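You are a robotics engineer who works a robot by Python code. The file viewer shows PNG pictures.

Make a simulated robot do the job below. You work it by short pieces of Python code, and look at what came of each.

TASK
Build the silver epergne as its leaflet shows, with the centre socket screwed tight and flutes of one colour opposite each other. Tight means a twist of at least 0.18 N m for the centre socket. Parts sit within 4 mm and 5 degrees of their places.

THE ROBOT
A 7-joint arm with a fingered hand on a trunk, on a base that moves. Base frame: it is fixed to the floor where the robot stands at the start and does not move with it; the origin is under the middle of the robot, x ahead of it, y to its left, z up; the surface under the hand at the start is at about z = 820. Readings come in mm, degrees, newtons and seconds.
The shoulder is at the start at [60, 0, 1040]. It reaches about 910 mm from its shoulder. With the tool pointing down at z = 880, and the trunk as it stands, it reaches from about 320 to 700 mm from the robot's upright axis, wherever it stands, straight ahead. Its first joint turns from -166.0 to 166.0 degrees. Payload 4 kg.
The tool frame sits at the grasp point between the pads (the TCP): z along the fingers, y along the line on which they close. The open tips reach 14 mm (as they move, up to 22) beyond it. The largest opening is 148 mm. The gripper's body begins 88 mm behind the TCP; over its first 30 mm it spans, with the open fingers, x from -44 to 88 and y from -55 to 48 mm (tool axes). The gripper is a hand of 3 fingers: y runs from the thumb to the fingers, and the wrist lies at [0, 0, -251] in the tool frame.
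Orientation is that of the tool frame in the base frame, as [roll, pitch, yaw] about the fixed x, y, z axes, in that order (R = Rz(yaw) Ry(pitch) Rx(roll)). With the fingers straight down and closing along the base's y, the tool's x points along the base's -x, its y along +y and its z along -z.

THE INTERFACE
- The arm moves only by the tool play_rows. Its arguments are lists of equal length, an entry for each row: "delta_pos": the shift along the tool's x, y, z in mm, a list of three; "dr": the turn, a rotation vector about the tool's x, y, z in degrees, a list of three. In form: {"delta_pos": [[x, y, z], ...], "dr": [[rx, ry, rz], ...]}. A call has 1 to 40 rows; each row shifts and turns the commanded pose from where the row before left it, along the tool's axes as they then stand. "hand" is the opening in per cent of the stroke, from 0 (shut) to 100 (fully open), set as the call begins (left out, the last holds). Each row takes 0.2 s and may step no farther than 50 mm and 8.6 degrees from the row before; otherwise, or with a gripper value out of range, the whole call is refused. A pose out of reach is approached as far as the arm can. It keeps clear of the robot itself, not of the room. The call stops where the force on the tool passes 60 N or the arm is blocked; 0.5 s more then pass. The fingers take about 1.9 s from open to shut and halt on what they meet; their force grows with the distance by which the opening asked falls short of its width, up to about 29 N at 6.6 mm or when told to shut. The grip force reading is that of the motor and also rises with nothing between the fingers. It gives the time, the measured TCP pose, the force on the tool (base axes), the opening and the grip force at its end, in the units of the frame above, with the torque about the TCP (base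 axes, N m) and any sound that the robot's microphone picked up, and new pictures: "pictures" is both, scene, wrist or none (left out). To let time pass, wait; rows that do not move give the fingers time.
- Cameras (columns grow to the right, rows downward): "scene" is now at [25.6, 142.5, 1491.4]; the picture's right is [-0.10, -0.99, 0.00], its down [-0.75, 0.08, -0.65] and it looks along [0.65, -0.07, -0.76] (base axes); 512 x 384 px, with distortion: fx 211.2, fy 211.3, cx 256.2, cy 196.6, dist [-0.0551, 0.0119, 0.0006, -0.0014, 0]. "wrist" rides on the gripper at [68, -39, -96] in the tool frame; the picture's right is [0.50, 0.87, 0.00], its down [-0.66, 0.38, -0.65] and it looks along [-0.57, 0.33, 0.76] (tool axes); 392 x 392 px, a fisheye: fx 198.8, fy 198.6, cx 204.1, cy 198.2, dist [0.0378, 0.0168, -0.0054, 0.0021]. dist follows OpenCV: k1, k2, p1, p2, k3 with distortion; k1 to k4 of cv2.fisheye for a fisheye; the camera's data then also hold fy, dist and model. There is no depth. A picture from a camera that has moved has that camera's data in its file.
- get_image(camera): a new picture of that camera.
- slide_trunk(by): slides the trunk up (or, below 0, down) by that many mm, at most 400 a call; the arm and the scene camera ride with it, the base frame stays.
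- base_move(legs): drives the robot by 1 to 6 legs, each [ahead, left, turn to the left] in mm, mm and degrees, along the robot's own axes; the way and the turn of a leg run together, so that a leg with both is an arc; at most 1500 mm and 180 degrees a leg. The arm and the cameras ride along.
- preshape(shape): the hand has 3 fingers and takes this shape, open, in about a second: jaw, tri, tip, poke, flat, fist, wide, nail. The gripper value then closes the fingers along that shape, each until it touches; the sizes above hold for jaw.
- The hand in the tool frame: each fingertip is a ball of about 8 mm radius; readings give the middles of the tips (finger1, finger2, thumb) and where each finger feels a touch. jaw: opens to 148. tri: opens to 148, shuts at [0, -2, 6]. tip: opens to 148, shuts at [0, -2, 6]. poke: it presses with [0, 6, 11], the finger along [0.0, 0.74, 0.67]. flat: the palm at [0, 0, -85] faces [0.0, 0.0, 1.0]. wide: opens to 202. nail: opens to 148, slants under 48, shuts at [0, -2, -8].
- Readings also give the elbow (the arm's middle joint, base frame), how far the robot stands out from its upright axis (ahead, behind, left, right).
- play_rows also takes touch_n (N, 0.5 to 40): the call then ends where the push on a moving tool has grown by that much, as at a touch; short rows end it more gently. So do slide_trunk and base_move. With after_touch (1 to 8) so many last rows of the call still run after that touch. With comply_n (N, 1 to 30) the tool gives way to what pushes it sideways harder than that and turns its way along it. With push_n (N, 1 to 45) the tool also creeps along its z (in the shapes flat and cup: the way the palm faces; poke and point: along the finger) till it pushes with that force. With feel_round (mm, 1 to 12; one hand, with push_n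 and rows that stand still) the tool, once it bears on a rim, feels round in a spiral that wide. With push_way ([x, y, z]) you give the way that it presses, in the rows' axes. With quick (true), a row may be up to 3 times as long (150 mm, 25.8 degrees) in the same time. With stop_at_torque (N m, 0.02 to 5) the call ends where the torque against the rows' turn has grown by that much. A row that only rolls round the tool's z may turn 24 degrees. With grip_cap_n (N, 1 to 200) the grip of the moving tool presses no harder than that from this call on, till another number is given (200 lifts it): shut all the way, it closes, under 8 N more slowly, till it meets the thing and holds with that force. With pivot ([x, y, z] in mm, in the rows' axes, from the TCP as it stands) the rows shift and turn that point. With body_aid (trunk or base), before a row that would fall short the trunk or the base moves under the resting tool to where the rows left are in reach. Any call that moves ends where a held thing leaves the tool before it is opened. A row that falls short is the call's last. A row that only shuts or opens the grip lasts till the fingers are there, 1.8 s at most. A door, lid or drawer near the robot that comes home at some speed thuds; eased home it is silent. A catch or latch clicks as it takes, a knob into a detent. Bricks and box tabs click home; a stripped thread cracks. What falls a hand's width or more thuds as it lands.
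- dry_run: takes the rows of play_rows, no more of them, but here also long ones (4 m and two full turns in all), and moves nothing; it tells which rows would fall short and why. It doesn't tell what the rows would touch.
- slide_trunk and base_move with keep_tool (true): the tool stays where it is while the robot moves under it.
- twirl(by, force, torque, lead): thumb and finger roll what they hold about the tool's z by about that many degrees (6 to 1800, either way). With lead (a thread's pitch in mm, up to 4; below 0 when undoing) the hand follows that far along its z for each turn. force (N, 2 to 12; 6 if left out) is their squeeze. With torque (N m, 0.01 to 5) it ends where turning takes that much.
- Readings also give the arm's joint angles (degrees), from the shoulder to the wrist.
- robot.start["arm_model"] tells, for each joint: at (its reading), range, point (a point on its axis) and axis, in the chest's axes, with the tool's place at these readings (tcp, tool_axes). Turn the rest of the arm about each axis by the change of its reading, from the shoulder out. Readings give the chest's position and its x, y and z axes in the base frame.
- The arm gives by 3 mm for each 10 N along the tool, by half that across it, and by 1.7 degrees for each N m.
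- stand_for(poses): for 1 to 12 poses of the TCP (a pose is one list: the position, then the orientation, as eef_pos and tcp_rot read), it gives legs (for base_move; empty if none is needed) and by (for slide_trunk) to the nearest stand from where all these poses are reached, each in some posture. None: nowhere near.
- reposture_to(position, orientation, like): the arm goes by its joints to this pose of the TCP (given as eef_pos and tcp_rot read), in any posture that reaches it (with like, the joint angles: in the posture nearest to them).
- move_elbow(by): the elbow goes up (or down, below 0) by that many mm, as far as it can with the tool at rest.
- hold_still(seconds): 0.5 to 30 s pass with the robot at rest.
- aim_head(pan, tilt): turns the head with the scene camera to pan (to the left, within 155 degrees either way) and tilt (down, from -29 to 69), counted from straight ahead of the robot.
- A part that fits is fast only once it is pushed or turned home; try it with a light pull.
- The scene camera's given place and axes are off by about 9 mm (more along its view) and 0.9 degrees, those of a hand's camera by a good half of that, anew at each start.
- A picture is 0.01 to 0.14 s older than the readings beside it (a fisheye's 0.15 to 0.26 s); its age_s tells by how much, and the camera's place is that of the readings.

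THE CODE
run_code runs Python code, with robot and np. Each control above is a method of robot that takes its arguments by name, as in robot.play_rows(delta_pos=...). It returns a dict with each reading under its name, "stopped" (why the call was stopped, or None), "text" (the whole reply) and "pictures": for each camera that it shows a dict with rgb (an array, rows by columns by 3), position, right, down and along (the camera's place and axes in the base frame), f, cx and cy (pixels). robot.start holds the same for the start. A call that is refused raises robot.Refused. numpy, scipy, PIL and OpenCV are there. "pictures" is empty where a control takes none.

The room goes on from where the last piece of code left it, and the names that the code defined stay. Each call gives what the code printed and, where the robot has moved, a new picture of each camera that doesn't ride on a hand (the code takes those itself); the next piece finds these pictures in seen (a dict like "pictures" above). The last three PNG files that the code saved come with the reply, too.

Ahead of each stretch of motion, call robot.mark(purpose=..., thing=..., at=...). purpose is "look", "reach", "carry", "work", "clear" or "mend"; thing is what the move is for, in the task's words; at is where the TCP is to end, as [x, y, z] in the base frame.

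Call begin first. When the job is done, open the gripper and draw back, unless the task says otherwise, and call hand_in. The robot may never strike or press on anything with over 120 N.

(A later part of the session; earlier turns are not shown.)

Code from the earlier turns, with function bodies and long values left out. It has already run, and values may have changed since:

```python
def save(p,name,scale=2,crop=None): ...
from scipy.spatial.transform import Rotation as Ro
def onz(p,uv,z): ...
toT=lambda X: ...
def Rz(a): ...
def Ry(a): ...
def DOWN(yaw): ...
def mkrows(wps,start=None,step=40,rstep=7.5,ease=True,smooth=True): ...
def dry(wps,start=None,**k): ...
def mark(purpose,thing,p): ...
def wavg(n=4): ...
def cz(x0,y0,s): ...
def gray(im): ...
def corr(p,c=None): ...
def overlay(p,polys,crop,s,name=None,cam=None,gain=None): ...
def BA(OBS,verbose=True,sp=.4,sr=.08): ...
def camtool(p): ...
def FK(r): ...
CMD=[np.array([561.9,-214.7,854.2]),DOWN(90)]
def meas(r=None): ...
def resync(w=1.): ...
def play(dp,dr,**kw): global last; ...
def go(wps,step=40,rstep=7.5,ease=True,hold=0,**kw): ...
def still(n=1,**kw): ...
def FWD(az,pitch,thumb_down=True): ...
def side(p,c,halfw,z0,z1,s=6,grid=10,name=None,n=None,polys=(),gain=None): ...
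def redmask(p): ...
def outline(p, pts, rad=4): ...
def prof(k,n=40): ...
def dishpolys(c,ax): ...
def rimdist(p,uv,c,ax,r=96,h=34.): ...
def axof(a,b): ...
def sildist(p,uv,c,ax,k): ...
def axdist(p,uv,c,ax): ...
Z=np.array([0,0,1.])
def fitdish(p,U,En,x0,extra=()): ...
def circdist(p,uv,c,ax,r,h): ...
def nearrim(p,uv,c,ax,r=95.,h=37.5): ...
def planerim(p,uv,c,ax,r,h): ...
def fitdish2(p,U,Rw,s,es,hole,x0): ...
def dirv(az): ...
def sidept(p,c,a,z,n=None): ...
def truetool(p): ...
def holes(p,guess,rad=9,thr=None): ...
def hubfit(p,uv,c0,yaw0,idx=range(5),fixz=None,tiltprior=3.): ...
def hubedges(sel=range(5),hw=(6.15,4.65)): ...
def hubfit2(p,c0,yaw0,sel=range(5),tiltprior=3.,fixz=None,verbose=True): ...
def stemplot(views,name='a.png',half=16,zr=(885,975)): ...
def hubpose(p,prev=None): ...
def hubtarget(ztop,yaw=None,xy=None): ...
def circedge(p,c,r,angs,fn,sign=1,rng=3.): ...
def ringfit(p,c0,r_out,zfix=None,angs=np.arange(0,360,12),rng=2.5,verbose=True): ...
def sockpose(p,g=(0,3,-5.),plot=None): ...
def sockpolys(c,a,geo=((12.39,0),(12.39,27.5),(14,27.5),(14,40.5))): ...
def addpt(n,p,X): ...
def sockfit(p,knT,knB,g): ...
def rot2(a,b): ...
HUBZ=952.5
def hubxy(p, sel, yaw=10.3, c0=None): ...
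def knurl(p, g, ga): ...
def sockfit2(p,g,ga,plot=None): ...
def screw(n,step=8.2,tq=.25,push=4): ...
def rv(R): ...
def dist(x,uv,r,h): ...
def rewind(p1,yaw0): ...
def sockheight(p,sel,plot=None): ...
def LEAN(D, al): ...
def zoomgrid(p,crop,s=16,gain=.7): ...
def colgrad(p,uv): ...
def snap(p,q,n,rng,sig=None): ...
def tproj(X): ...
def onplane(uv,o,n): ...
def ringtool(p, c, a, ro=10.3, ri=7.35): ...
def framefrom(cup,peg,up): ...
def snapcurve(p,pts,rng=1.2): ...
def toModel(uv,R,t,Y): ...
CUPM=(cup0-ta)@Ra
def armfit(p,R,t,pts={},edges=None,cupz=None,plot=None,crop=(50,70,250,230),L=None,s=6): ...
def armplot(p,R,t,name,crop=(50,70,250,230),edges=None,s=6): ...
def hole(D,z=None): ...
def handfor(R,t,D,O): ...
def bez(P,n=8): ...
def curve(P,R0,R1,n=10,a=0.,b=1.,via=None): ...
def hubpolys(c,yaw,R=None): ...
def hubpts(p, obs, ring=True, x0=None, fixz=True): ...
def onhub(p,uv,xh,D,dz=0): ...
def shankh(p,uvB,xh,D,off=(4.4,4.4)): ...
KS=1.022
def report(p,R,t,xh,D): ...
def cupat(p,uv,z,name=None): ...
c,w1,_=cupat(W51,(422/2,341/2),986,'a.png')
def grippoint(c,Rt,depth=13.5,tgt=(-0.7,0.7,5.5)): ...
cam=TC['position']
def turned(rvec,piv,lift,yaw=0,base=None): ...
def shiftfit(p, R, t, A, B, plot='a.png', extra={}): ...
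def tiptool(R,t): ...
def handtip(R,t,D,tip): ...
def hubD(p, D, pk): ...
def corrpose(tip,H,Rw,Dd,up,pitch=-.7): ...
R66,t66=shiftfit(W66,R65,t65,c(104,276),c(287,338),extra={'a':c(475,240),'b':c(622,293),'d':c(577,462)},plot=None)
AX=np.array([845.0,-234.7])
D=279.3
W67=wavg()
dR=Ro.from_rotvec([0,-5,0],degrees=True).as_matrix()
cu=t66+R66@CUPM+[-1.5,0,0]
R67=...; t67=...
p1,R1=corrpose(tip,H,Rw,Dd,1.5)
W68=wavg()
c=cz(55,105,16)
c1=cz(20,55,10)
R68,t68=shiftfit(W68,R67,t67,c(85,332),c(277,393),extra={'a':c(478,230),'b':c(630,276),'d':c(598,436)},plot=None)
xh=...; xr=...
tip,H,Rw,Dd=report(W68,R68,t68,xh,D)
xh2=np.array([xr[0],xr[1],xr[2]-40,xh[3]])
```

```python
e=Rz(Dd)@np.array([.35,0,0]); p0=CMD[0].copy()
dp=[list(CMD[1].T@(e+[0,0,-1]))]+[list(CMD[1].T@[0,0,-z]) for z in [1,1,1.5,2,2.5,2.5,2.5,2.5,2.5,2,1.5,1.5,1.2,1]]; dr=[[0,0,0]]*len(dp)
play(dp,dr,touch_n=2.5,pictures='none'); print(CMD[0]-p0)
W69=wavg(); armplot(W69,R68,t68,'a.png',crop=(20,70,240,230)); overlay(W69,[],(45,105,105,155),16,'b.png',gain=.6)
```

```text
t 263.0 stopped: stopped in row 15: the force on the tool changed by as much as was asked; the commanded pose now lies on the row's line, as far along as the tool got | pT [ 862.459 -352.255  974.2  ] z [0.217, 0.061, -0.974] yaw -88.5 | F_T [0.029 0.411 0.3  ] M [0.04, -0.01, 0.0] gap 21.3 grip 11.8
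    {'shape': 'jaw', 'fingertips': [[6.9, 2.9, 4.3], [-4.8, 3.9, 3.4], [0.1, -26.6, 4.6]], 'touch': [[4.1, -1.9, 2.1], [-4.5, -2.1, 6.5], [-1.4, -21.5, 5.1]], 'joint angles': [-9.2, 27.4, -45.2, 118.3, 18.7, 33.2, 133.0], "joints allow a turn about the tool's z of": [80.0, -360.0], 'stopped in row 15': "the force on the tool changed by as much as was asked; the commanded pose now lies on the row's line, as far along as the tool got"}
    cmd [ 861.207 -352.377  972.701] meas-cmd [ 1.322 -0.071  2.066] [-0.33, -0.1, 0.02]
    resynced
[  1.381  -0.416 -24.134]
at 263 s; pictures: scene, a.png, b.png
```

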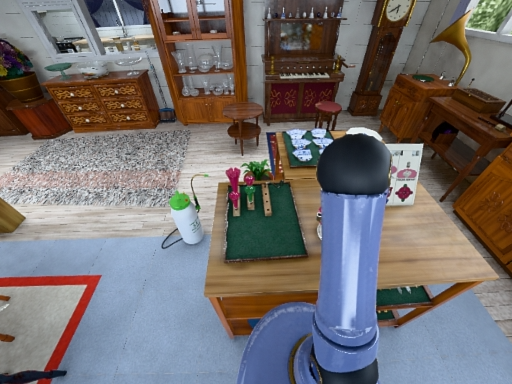

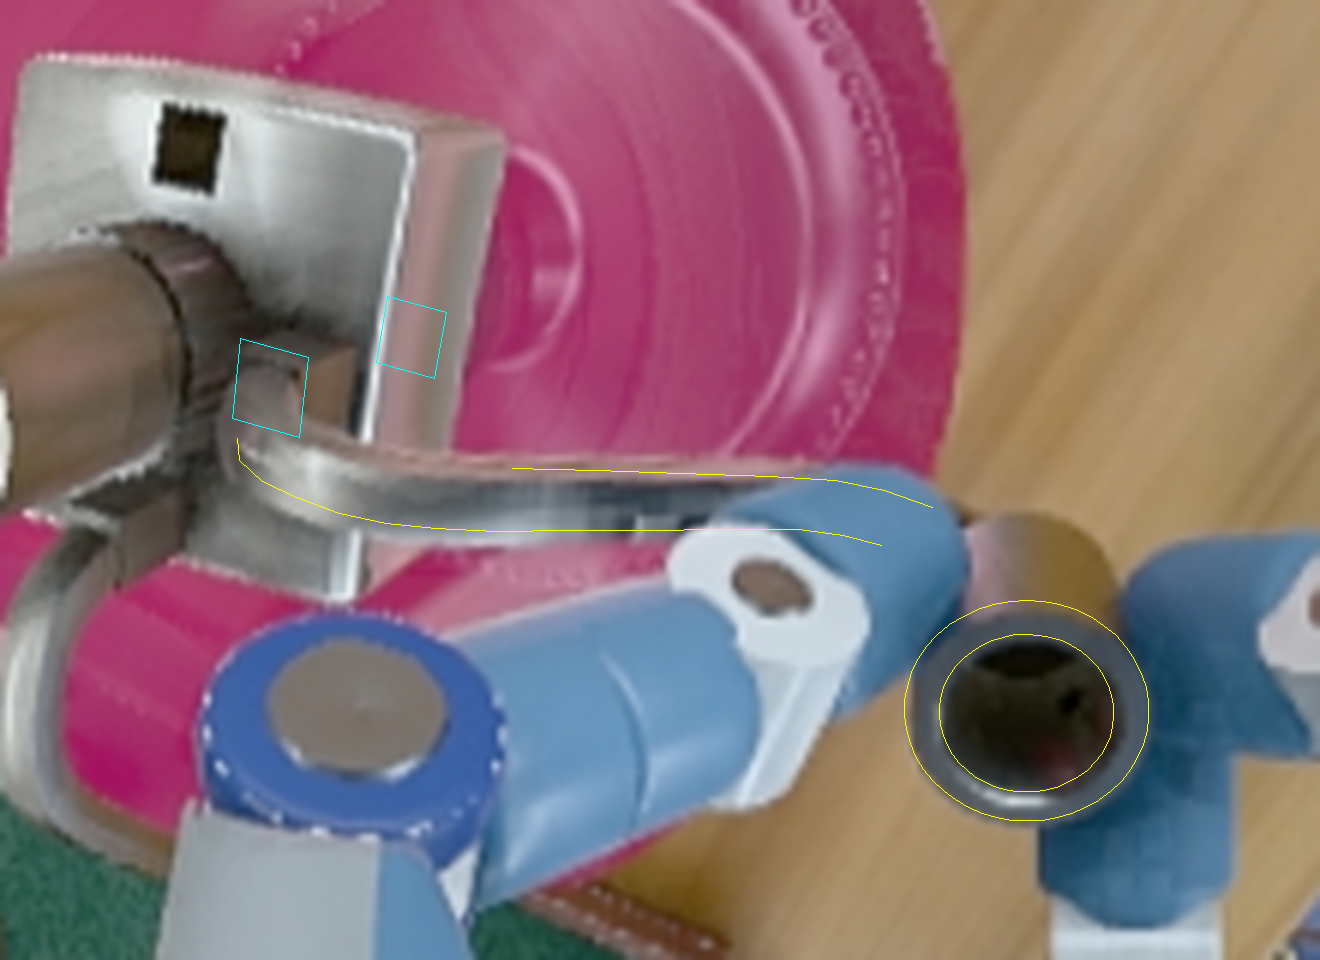

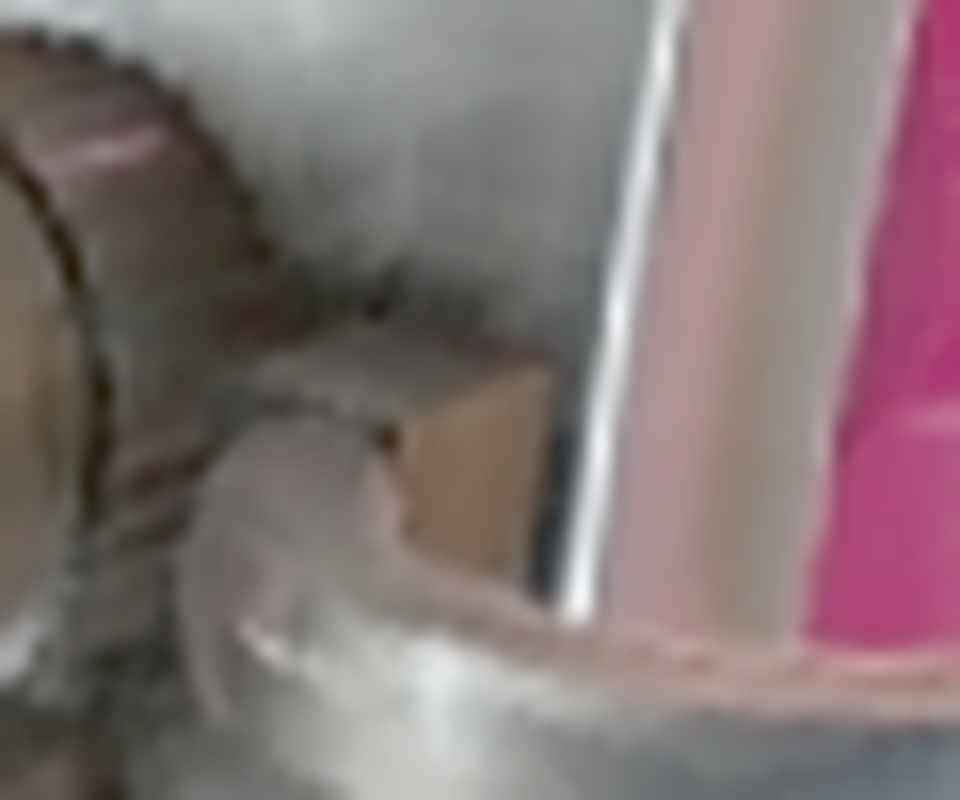

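```python
c=cz(45,105,16); c2_=cz(20,70,6)
x=hubpts(W69,[(Rz(270)@(np.array(ct)+[a*4.65,b*4.65,0]),uv) for ct,a,b,uv in [([0,22,0],-1,1,c2_(163,100)),([0,22,0],1,1,c2_(228,110)),([0,22,0],1,-1,c2_(215,195)),([0,22,0],-1,-1,c2_(151,180)),([22,0,0],1,1,c(558,358))]])
print(shankh(W69,c(402,428),x,D))
C4=np.array([652.3,61.6,886.5-13.5])
for al in (27,29,31,33):
    R_=LEAN(-1,al); G_=C4-R_@[-.5,-7,5.5]; Rp=Ry(6)@R_
    print(al,end=' '); dry([(np.array([700,-120,1030.]),DOWN(-30)),(G_-R_[:,2]*40,R_),(G_,R_),(G_+[3,2,4],Rp),(G_+[3,2,25],Rp)],start=CMD,step=30,rstep=20,ease=False)
```

```text
hub [ 845.2  -236.21  953.94    9.98] [ 0.1 -0.1 -0.   0.3 -0.  -0.2  0.1  0.1 -0.2 -0.1]
(np.float64(12.1), np.float64(0.6))
27 19 rows: every row is in reach
fingertips at the last pose, as now bent (base frame): [[611.0, 272.0, 903.0], [614.0, 262.0, 898.0], [584.0, 258.0, 902.0]]
29 19 rows: every row is in reach
fingertips at the last pose, as now bent (base frame): [[611.0, 271.0, 903.0], [614.0, 261.0, 897.0], [585.0, 257.0, 902.0]]
31 19 rows: every row is in reach
fingertips at the last pose, as now bent (base frame): [[611.0, 272.0, 904.0], [614.0, 262.0, 898.0], [585.0, 258.0, 902.0]]
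33 19 rows: every row is in reach
fingertips at the last pose, as now bent (base frame): [[611.0, 272.0, 904.0], [615.0, 262.0, 897.0], [585.0, 258.0, 902.0]]
at 263 s; pictures: scene
```

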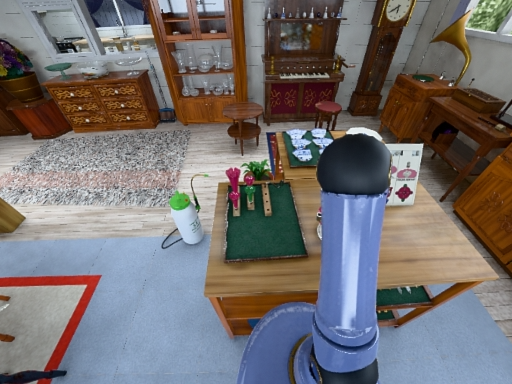

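```python
R4=LEAN(-1,34); G4=C4-R4@[-.5,-7,5.5]; A4=G4-R4[:,2]*40
p0=CMD[0].copy(); up=np.array([-4,-1,35.])
mark('clear','branch 3',p0+up)
dp,dr=mkrows([(p0+up,CMD[1])],start=CMD,step=12)
play([[0,0,0]]*2+dp,[[0,0,0]]*2+dr,hand=35,pictures='none')
W70=wavg()
mark('reach','branch 4',G4)
wp=curve([CMD[0],CMD[0]+[-30,10,75],A4-R4[:,2]*200,A4],CMD[1],R4,14,0.0,.92)
for p_,R_ in wp: print(np.round(p_))
d=dry(wp,start=CMD)
if 'every row' in d['text']:
    go(wp,step=36,rstep=7,hold=1,hand=34,pictures='none')
    W71=wavg(); save(W70,'a.png',2); save(W71,'w.png',2)
```

```text
t 266.1 stopped: None | pT [ 859.335 -353.133 1009.   ] z [0.217, 0.061, -0.974] yaw -88.5 | F_T [-0.411  0.029  0.7  ] M [0.02, 0.0, 0.02] gap 52.1 grip 0.0
    {'shape': 'jaw', 'fingertips': [[29.7, 16.4, 5.0], [-28.4, 17.1, 5.7], [-0.3, -34.4, 5.5]], 'joint angles': [-13.8, 23.5, -49.7, 117.0, 14.5, 38.3, 136.3], "joints allow a turn about the tool's z of": [80.0, -360.0]}
    cmd [ 858.529 -353.448 1009.767] meas-cmd [ 0.324  0.152 -0.447] [-0.02, 0.02, -0.0]
[ 850. -348. 1025.]
[ 838. -335. 1037.]
[ 823. -316. 1046.]
[ 805. -291. 1052.]
[ 787. -263. 1055.]
[ 767. -231. 1055.]
[ 747. -197. 1051.]
[ 727. -161. 1043.]
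[ 709. -124. 1032.]
[ 692.  -88. 1016.]
[678. -53. 997.]
[668. -20. 973.]
[661.  10. 944.]
[659.  36. 911.]
15 rows: every row is in reach
fingertips at the last pose, as now bent (base frame): [[623.0, 269.0, 924.0], [637.0, 224.0, 891.0], [581.0, 232.0, 907.0]]
t 269.9 stopped: None | pT [658.917  36.784 911.6  ] z [0.006, 0.558, -0.83] yaw -0.9 | F_T [-0.131  0.568  0.2  ] M [0.02, 0.02, 0.01] gap 51.1 grip 0.1
    {'shape': 'jaw', 'fingertips': [[29.7, 16.4, 5.0], [-28.4, 17.1, 5.7], [-0.7, -32.8, 5.6]], 'joint angles': [0.0, 63.1, -7.1, 58.7, 15.8, 25.0, 77.5], "joints allow a turn about the tool's z of": [120.0, -290.0]}
    cmd [658.862  36.453 911.001] meas-cmd [-0.294  0.226  0.975] [-0.06, 0.18, 0.06]
at 270 s; pictures: scene, a.png, w.png
```

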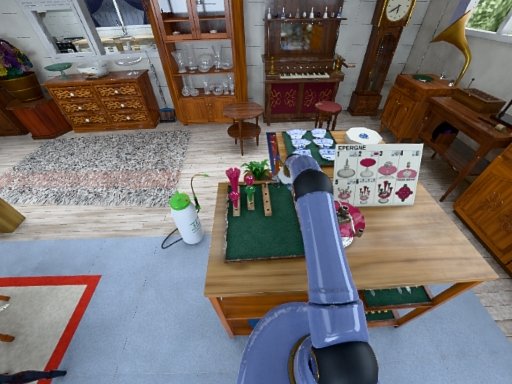

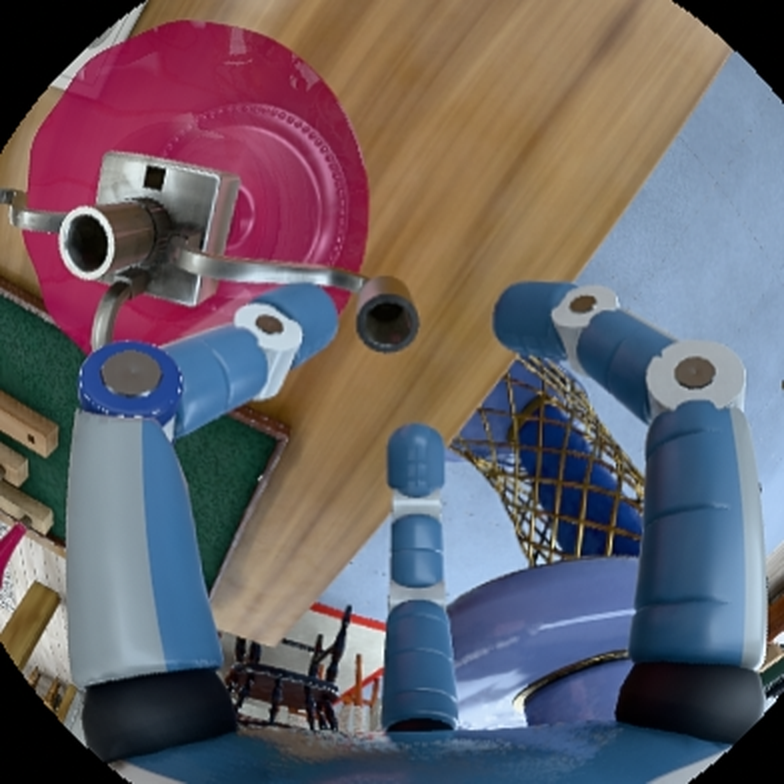

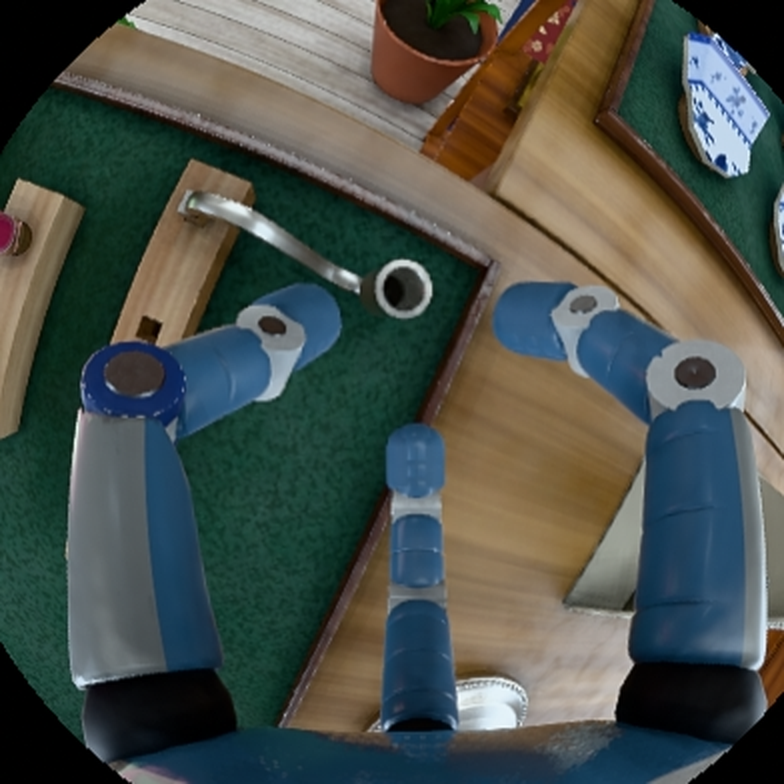

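```python
xr=ringfit(W70,[*AX,992.5],12.5)
c,w3,_=cupat(W70,(388/2,323/2),988); print('rel. to socket',w3-xr[:3],np.hypot(*(w3-xr[:3])[:2]),np.degrees(np.arctan2(*(w3-xr[:3])[1::-1])))
c4,w4,wz4=cupat(W71,(403/2,289/2),886.5,'b.png')
P,Rt=truetool(W71); c4=(c4+Rt.T@(wz4-P))/2
dlt=grippoint(c4,CMD[1],tgt=(-.3,-7,5.5)); print(dlt)
G4=CMD[0]+CMD[1]@dlt
go([(CMD[0]+CMD[1]@[dlt[0],dlt[1],12],None),(G4,None)],step=10,touch_n=5,pictures='none')
W72=wavg(); P,Rt=truetool(W72)
c=ringtool(W72,c4-dlt,Rt.T@Z,10.5,7.5); print(c,c4-dlt,grippoint(c,CMD[1],tgt=(-.3,-7,5.5))); save(W72,'w.png',2)
```

```text
ring [843.8, -236.18, 991.79, 12.5] 0.06
cup tool [-1.724 -8.665 26.341] world [ 862.403 -343.779  983.826] at given z [ 863.532 -343.065  988.   ] tool-frame at given z [ 0.301 -9.575 22.562]
rel. to socket [  18.598 -107.6     -7.963] 109.19554659536504 -80.19383288236438
cup tool [ 7.732 -7.821 37.501] world [652.635  61.973 884.77 ] at given z [652.27   61.634 886.5  ] tool-frame at given z [ 8.407 -8.189 35.874]
[ 0.819 -1.546 42.365]
t 272.1 stopped: None | pT [656.578  61.622 877.   ] z [0.007, 0.559, -0.829] yaw -1.0 | F_T [0.062 0.19  1.1  ] M [-0.0, 0.03, -0.03] gap 51.1 grip 0.0
    {'shape': 'jaw', 'fingertips': [[29.7, 16.4, 5.0], [-28.4, 17.1, 5.7], [-0.7, -32.8, 5.6]], 'joint angles': [0.0, 72.8, -8.4, 45.2, 15.8, 28.7, 79.5], "joints allow a turn about the tool's z of": [110.0, -280.0]}
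    cmd [657.741  60.845 876.336] meas-cmd [-0.815  0.568  1.066] [0.04, 0.14, -0.0]
[ 5.689 -5.426 -5.969] [ 7.251 -6.458 -5.678] [-1.562  1.033 -0.292]
at 272 s; pictures: scene, b.png, w.png
```

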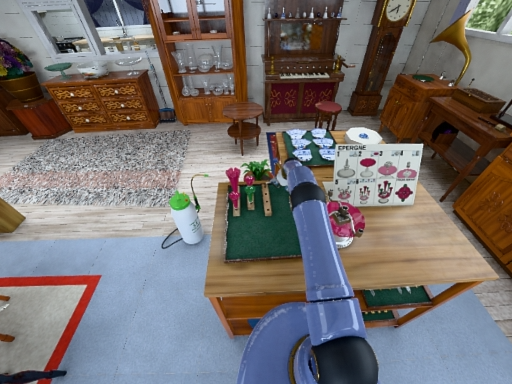

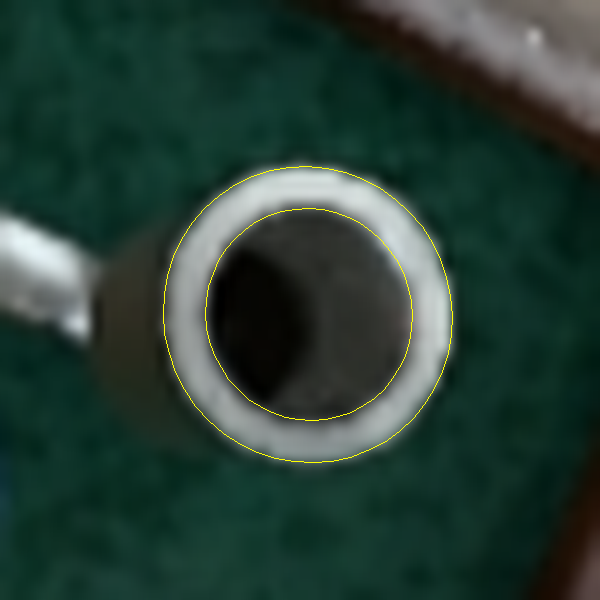

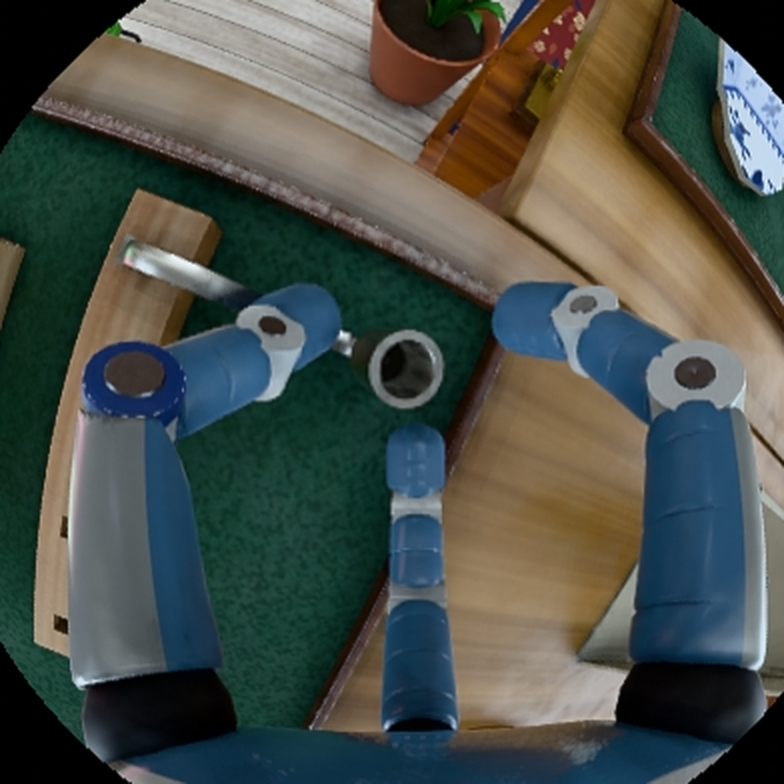

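```python
sh=np.array([-1.4,1.6,0])
play([list(sh)]+[[0,0,0]]*9,[[0,0,0]]*10,hand=0,grip_cap_n=12,pictures='none')
W73=wavg(); save(W73,'w.png',2); P,Rt=truetool(W73)
cc=ringtool(W73,c-sh,Rt.T@Z,10.5,7.5); print(cc,c-sh)
Rg=Rt.T@Rz(-.5)@Ry(1.5); cu=cam+(cc-cam)/KS; R73,t73=Rg,cu-Rg@CUPM
armplot(W73,R73,t73,'a.png',crop=(40,90,240,230))
```

```text
t 274.6 stopped: None | pT [658.584  59.709 877.   ] z [0.007, 0.559, -0.829] yaw -1.0 | F_T [ 0.514 -1.008  0.3  ] M [0.0, 0.07, 0.02] gap 18.8 grip 8.6
    {'mean force': [-0.22, -0.08, 0.13], 'shape': 'jaw', 'fingertips': [[8.4, 6.6, 5.9], [-4.7, 6.1, 4.5], [-0.5, -24.1, 6.4]], 'touch': [[6.3, 0.8, 3.3], [-3.6, 1.0, 7.2], [0.1, -18.5, 7.6]], 'joint angles': [0.2, 72.5, -8.1, 46.1, 15.9, 28.2, 79.1], "joints allow a turn about the tool's z of": [110.0, -280.0]}
    cmd [659.321  59.657 875.553] meas-cmd [-0.766 -0.238  0.95 ] [-0.01, 0.19, -0.0]
[ 8.3   -7.333 -6.587] [ 7.089 -7.026 -5.969]
at 275 s; pictures: scene, w.png, a.png
```

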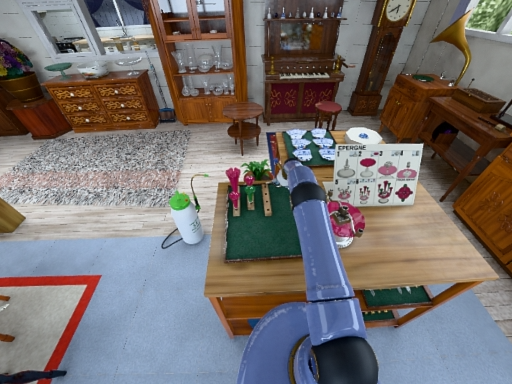

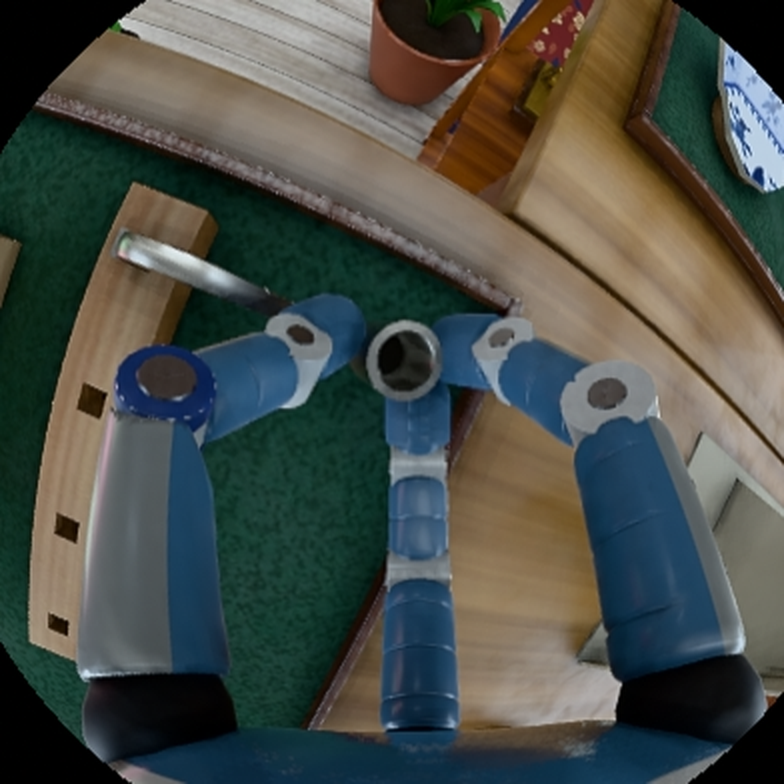

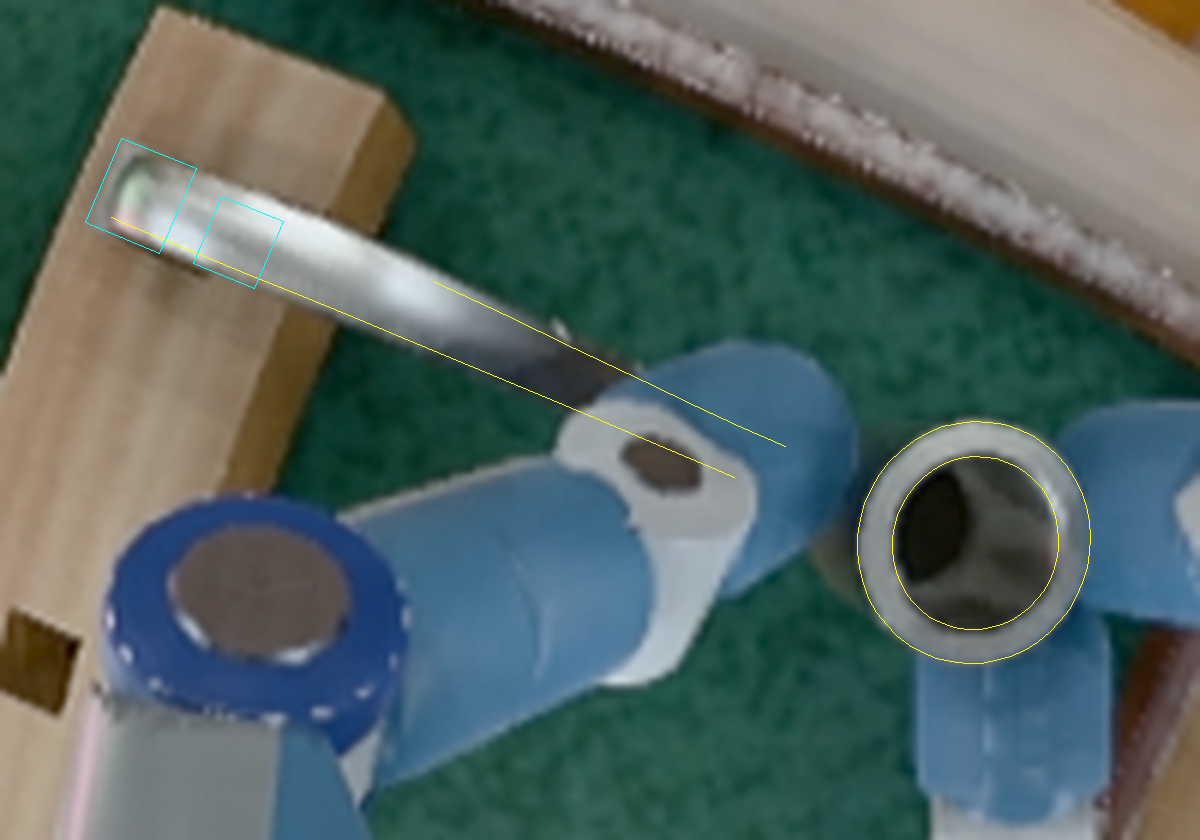

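```python
mark('carry','branch 4 to the right hole of the hub',np.r_[np.array(AX)+108*dirv(9.3),982])
p0,R0=CMD[0].copy(),CMD[1].copy()
Ra_=Ro.from_rotvec([-2.5,4.5,-.8],degrees=True).as_matrix()@R0; Rb_=Ro.from_rotvec([-4.2,6,-1.5],degrees=True).as_matrix()@R0
wp=[(p0+[1.8,.6,3],Ra_),(p0+[2.6,1.2,10],Rb_),(p0+[2.6,1.2,15],Rb_)]
d=dry(wp,start=CMD)
dp,dr=mkrows(wp,start=CMD,step=2.8,rstep=1.5,ease=False)
play([[0,0,0]]*2+dp,[[0,0,0]]*2+dr,touch_n=3.5,pictures='none')
W74=wavg(); armplot(W74,R73,t73,'a.png',crop=(40,90,240,230)); overlay(W74,[],(50,100,110,145),16,'b.png',gain=.6)
```

```text
2 rows: every row is in reach
fingertips at the last pose, as now bent (base frame): [[614.0, 273.0, 890.0], [616.0, 262.0, 884.0], [586.0, 259.0, 888.0]]
t 277.1 stopped: None | pT [662.31   60.496 889.5  ] z [-0.063, 0.495, -0.867] yaw -2.6 | F_T [ 0.38  -0.124 -0.7  ] M [-0.05, -0.06, 0.0] gap 18.6 grip 12.0
    {'shape': 'jaw', 'fingertips': [[7.7, 4.1, 4.4], [-4.0, 3.0, 5.2], [-0.3, -26.3, 7.5]], 'touch': [[5.4, -2.1, 3.2], [-3.8, -1.5, 9.9], [0.0, -21.2, 6.1]], 'joint angles': [3.1, 76.2, -6.6, 33.8, 17.4, 41.6, 81.0], "joints allow a turn about the tool's z of": [100.0, -270.0]}
    cmd [661.921  60.857 890.553] meas-cmd [-0.276 -0.621 -0.72 ] [-0.2, -0.26, 0.18]
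at 277 s; pictures: scene, a.png, b.png
```

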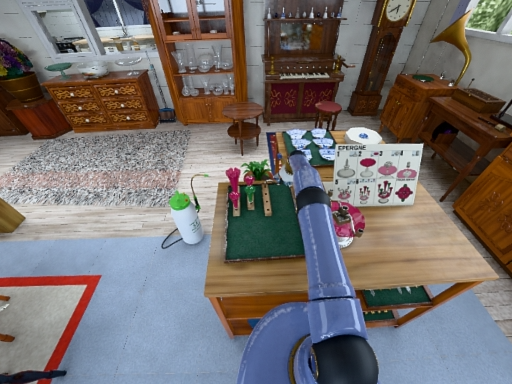

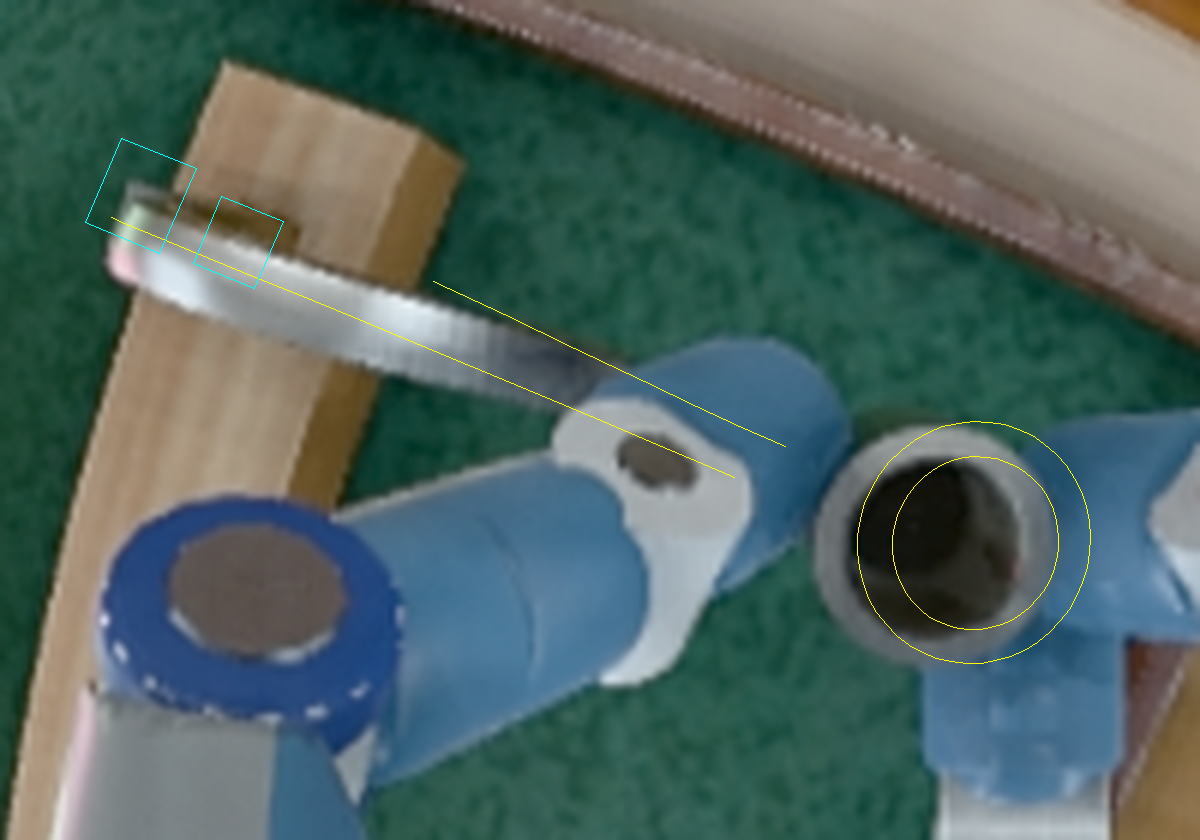

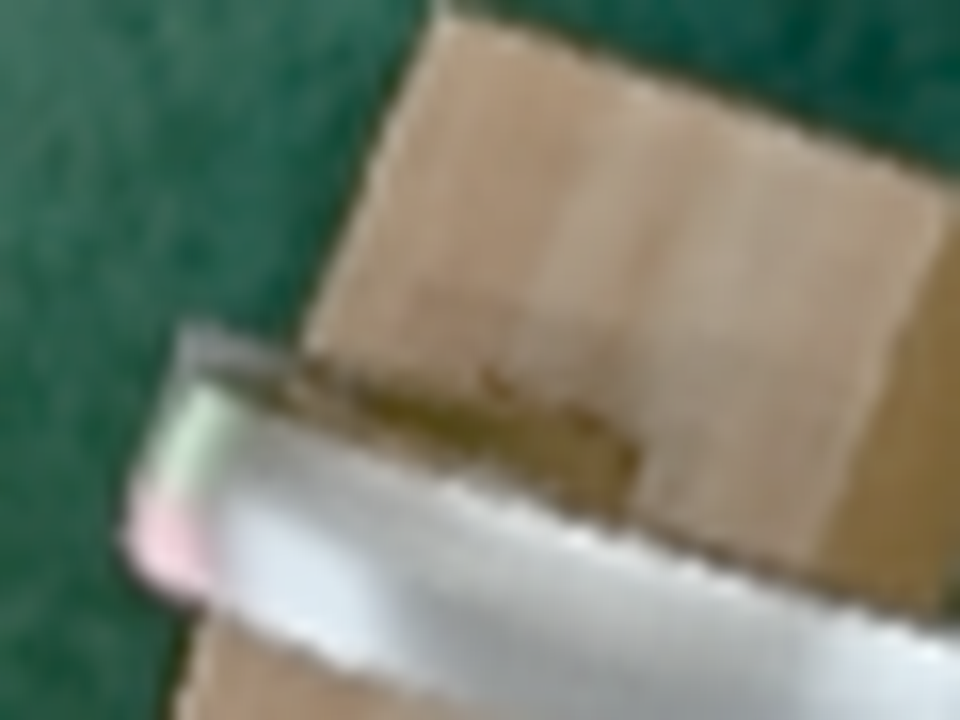

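```python
c=cz(50,100,16); dR=Ro.from_rotvec([-6,5,0],degrees=True).as_matrix(); cu=t73+R73@CUPM+[-1,-3,-1]
R74,t74=shiftfit(W74,dR@R73,cu-dR@R73@CUPM,c(188,320),c(385,385),plot=None); armplot(W74,R74,t74,'a.png',crop=(40,90,240,230))
P,Rt=truetool(W74); tl=Ro.from_matrix(Rt@R74).as_rotvec(degrees=True); print(tl,'origin',P+Rt@(cam+KS*(t74-cam)))
print('hole',toT(onz(corr(W74),np.array([c(490,370),c(645,440)]),852)))
```

```text
cup [  8.291 -11.385 -10.112] peg [-16.774 -92.716  26.535] pts res [[-0.1, 0.1], [-1.0, 0.3]] rms 0.88
[2.458 1.29  0.936] origin [566.648  61.921 865.786]
hole [[561.175  67.947 852.   ]
 [570.394  67.329 852.   ]]
at 277 s; pictures: a.png
```

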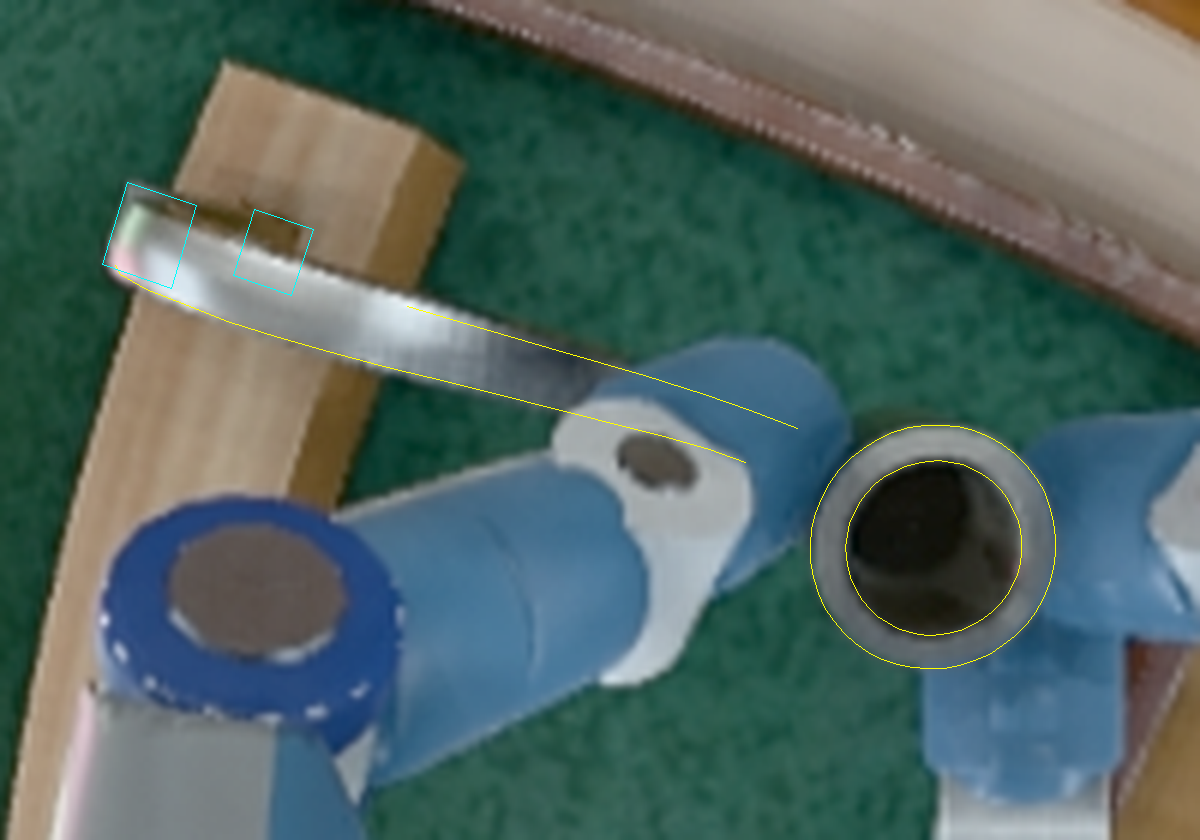

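```python
go([(CMD[0]+[0,0,22],None)],step=4.5,ease=False,touch_n=3.5,pictures='none')
W75=wavg(); armplot(W75,R74,t74,'a.png',crop=(40,90,240,230)); overlay(W75,[],(50,105,110,150),16,'b.png',gain=.6)
```

```text
t 278.5 stopped: None | pT [661.894  61.157 913.6  ] z [-0.062, 0.495, -0.867] yaw -2.7 | F_T [ 0.1   -0.663 -0.9  ] M [0.04, -0.04, 0.0] gap 18.5 grip 12.1
    {'shape': 'jaw', 'fingertips': [[7.7, 4.1, 4.4], [-4.4, 4.0, 4.8], [-0.1, -26.1, 5.3]], 'touch': [[4.7, -1.5, 3.2], [-3.9, -0.7, 10.0], [1.8, -20.7, 7.5]], 'joint angles': [3.1, 74.4, -6.9, 33.5, 17.2, 43.7, 81.5], "joints allow a turn about the tool's z of": [100.0, -270.0]}
    cmd [661.921  60.857 912.553] meas-cmd [-0.087  0.175  0.445] [-0.21, -0.25, 0.11]
at 279 s; pictures: scene, a.png, b.png
```

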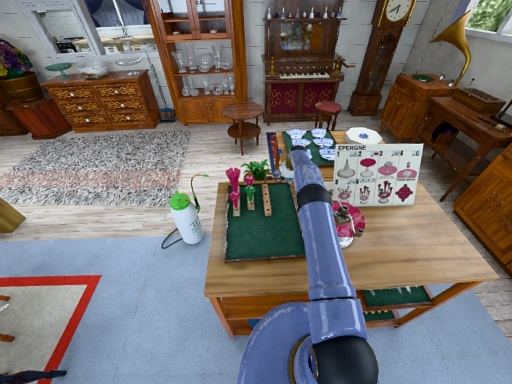

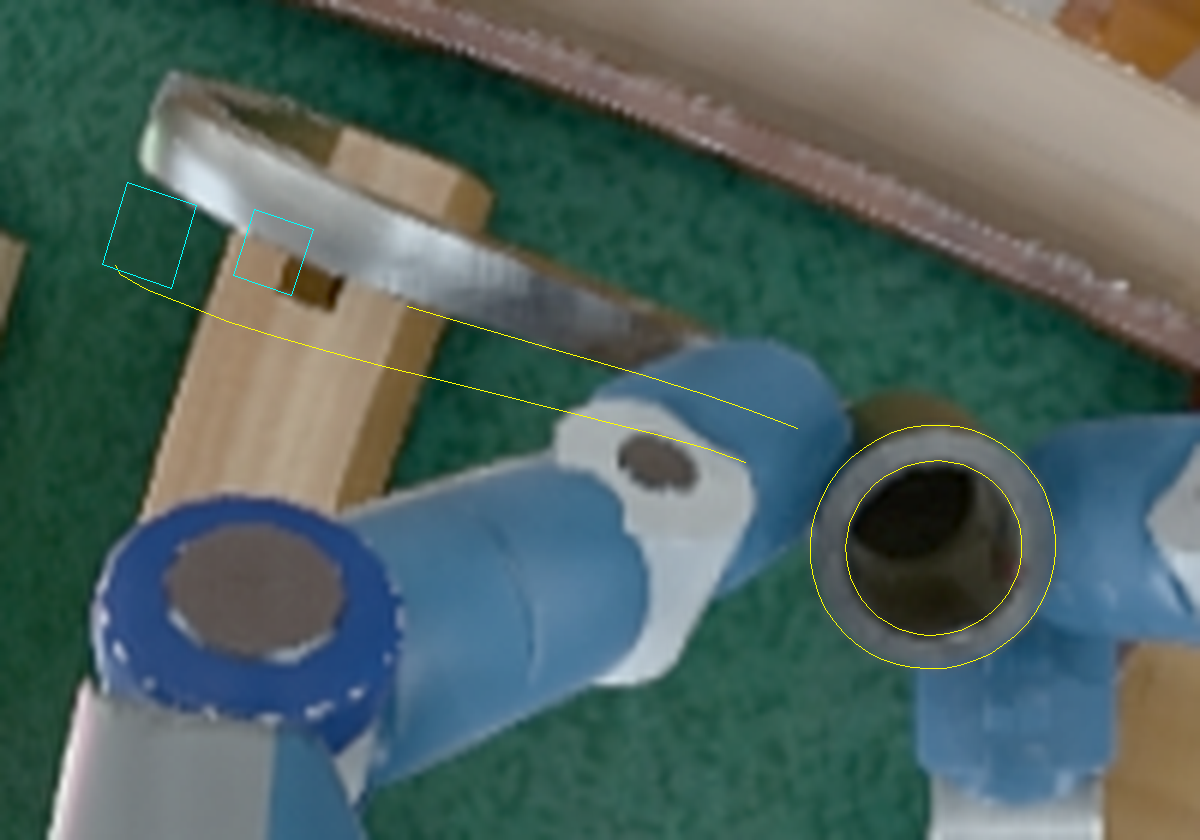

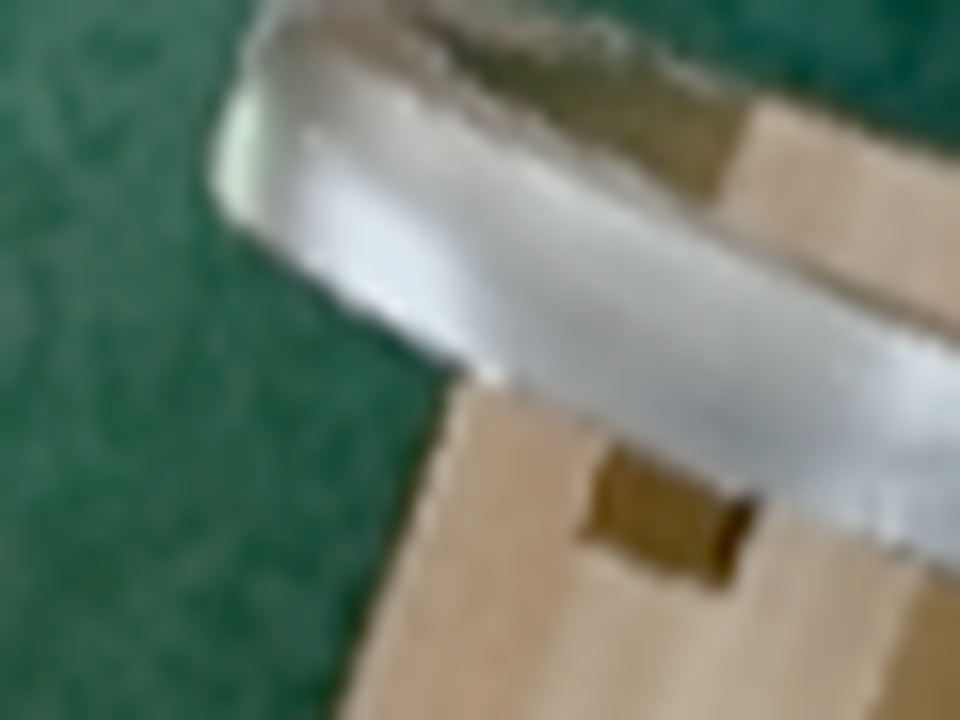

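```python
overlay(W75,[],(55,92,115,137),16,'b.png',gain=.6)
c=cz(40,90,6)
R75,t75=shiftfit(W75,R74,t74,c(170,70),c(232,97),extra={'b':c(343,129)},plot=None); armplot(W75,R75,t75,'a.png',crop=(40,80,240,230))
P,Rt=truetool(W75); print(R75,Ro.from_matrix(Rt@R75).as_rotvec(degrees=True))
```

```text
cup [  7.949 -11.221 -10.023] peg [ -3.938 -93.662  30.574] pts res [[-1.1, -1.2], [-0.1, 0.2], [0.6, -1.8]] rms 1.27
[[-0.025  0.93   0.368]
 [ 0.998  0.046 -0.05 ]
 [-0.063  0.366 -0.929]] [ 7.815  2.756 -5.95 ]
at 279 s; pictures: b.png, a.png
```

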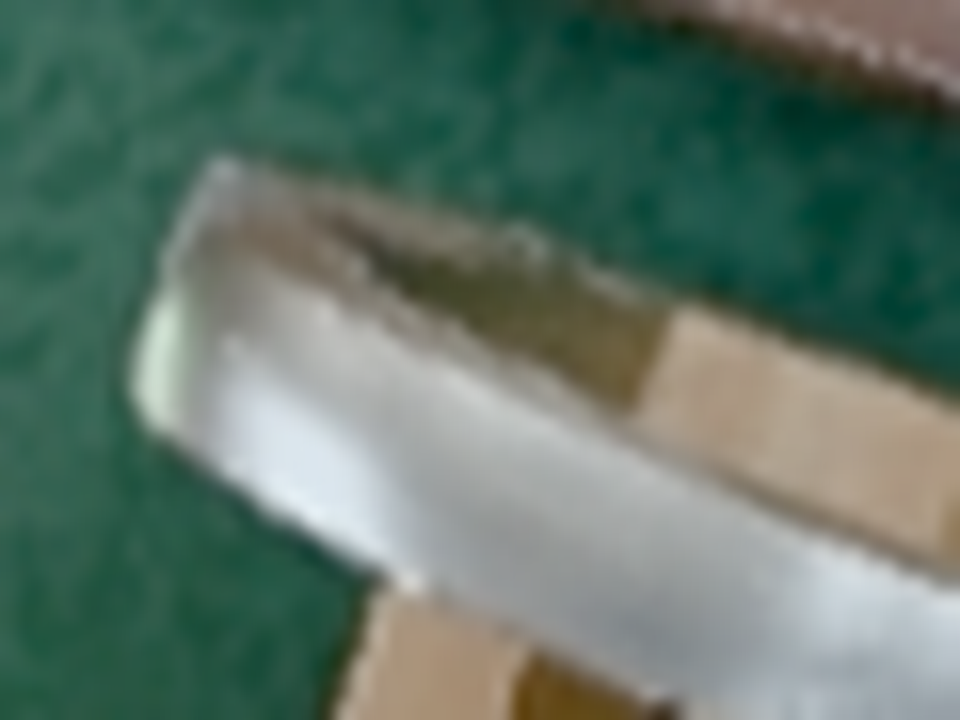

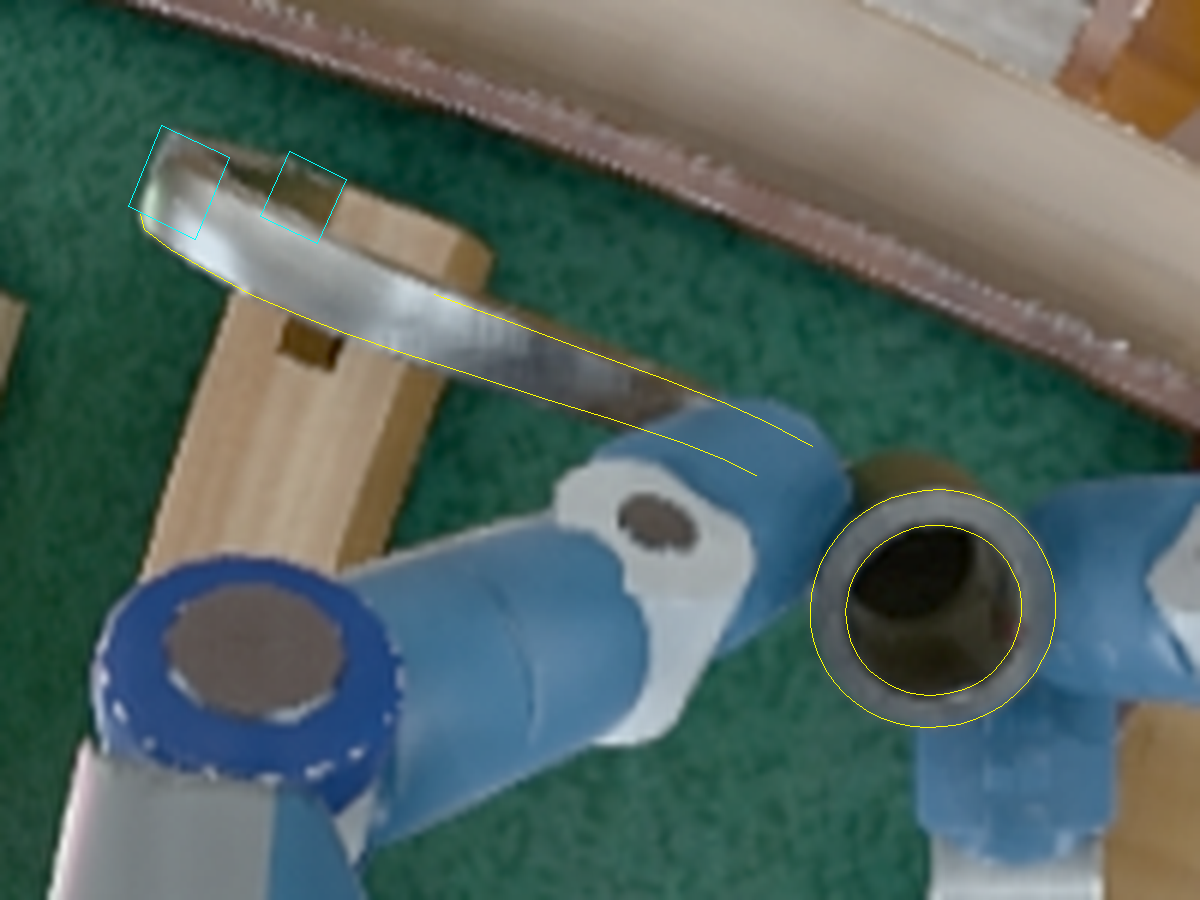

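```python
c=cz(55,92,16)
R75,t75=shiftfit(W75,R75,t75,c(213,155),c(385,245),extra={'b':c(680,308)},plot=None)
D=9.3; out=np.r_[dirv(D),0]
pE,RE=handtip(R75,t75,D,hole(D,HUBZ+14)+out*5); print(pE,RE)
wp=curve([CMD[0],CMD[0]+[10,-70,170],pE+[-170,50,110],pE+out*55+[0,5,95],pE+out*22+[0,0,8]],CMD[1],RE,16,0.05,.9)+[(pE,RE)]
for p,R in wp:
    tip=p+R@tiptool(R75,t75); print(np.round(p),np.round(tip),round(np.linalg.norm(tip[:2]-AX)),round(np.linalg.norm(tip[:2]-w1[:2])))
d=dry(wp+[(pE-[0,0,38],RE)],start=CMD)
```

```text
cup [  7.869 -11.167  -9.837] peg [ -4.889 -93.402  30.913] pts res [[-0.5, -0.2], [-0.1, 0.1], [0.5, 0.0]] rms 0.74
[ 967.365 -217.334 1012.065] [[-0.17   0.977 -0.129]
 [ 0.908  0.206  0.365]
 [ 0.383 -0.055 -0.922]]
[667.  41. 952.] [570.  59. 912.] 403 319
[678.  19. 986.] [580.  34. 946.] 378 297
[ 693.   -5. 1014.] [595.   8. 974.] 348 270
[ 713.  -30. 1038.] [615. -20. 997.] 315 239
[ 737.  -56. 1057.] [ 639.  -47. 1015.] 279 206
[ 764.  -80. 1072.] [ 666.  -74. 1029.] 240 170
[ 794. -104. 1082.] [ 696. -100. 1039.] 201 135
[ 826. -125. 1089.] [ 728. -124. 1046.] 161 100
[ 858. -145. 1092.] [ 760. -146. 1048.] 123 69
[ 890. -162. 1092.] [ 792. -165. 1048.] 87 51
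[ 919. -177. 1088.] [ 823. -182. 1043.] 57 54
[ 946. -189. 1081.] [ 850. -197. 1036.] 38 71
[ 968. -198. 1070.] [ 872. -208. 1025.] 38 91
[ 984. -206. 1057.] [ 888. -218. 1011.] 46 108
[ 992. -211. 1040.] [ 896. -224.  995.] 52 117
[ 989. -214. 1020.] [ 893. -227.  974.] 49 118
[ 967. -217. 1012.] [ 872. -230.  966.] 27 111
17 rows: every row is in reach
fingertips at the last pose, as now bent (base frame): [[986.0, 102.0, 974.0], [991.0, 92.0, 968.0], [963.0, 82.0, 971.0]]
at 279 s; pictures: scene
```

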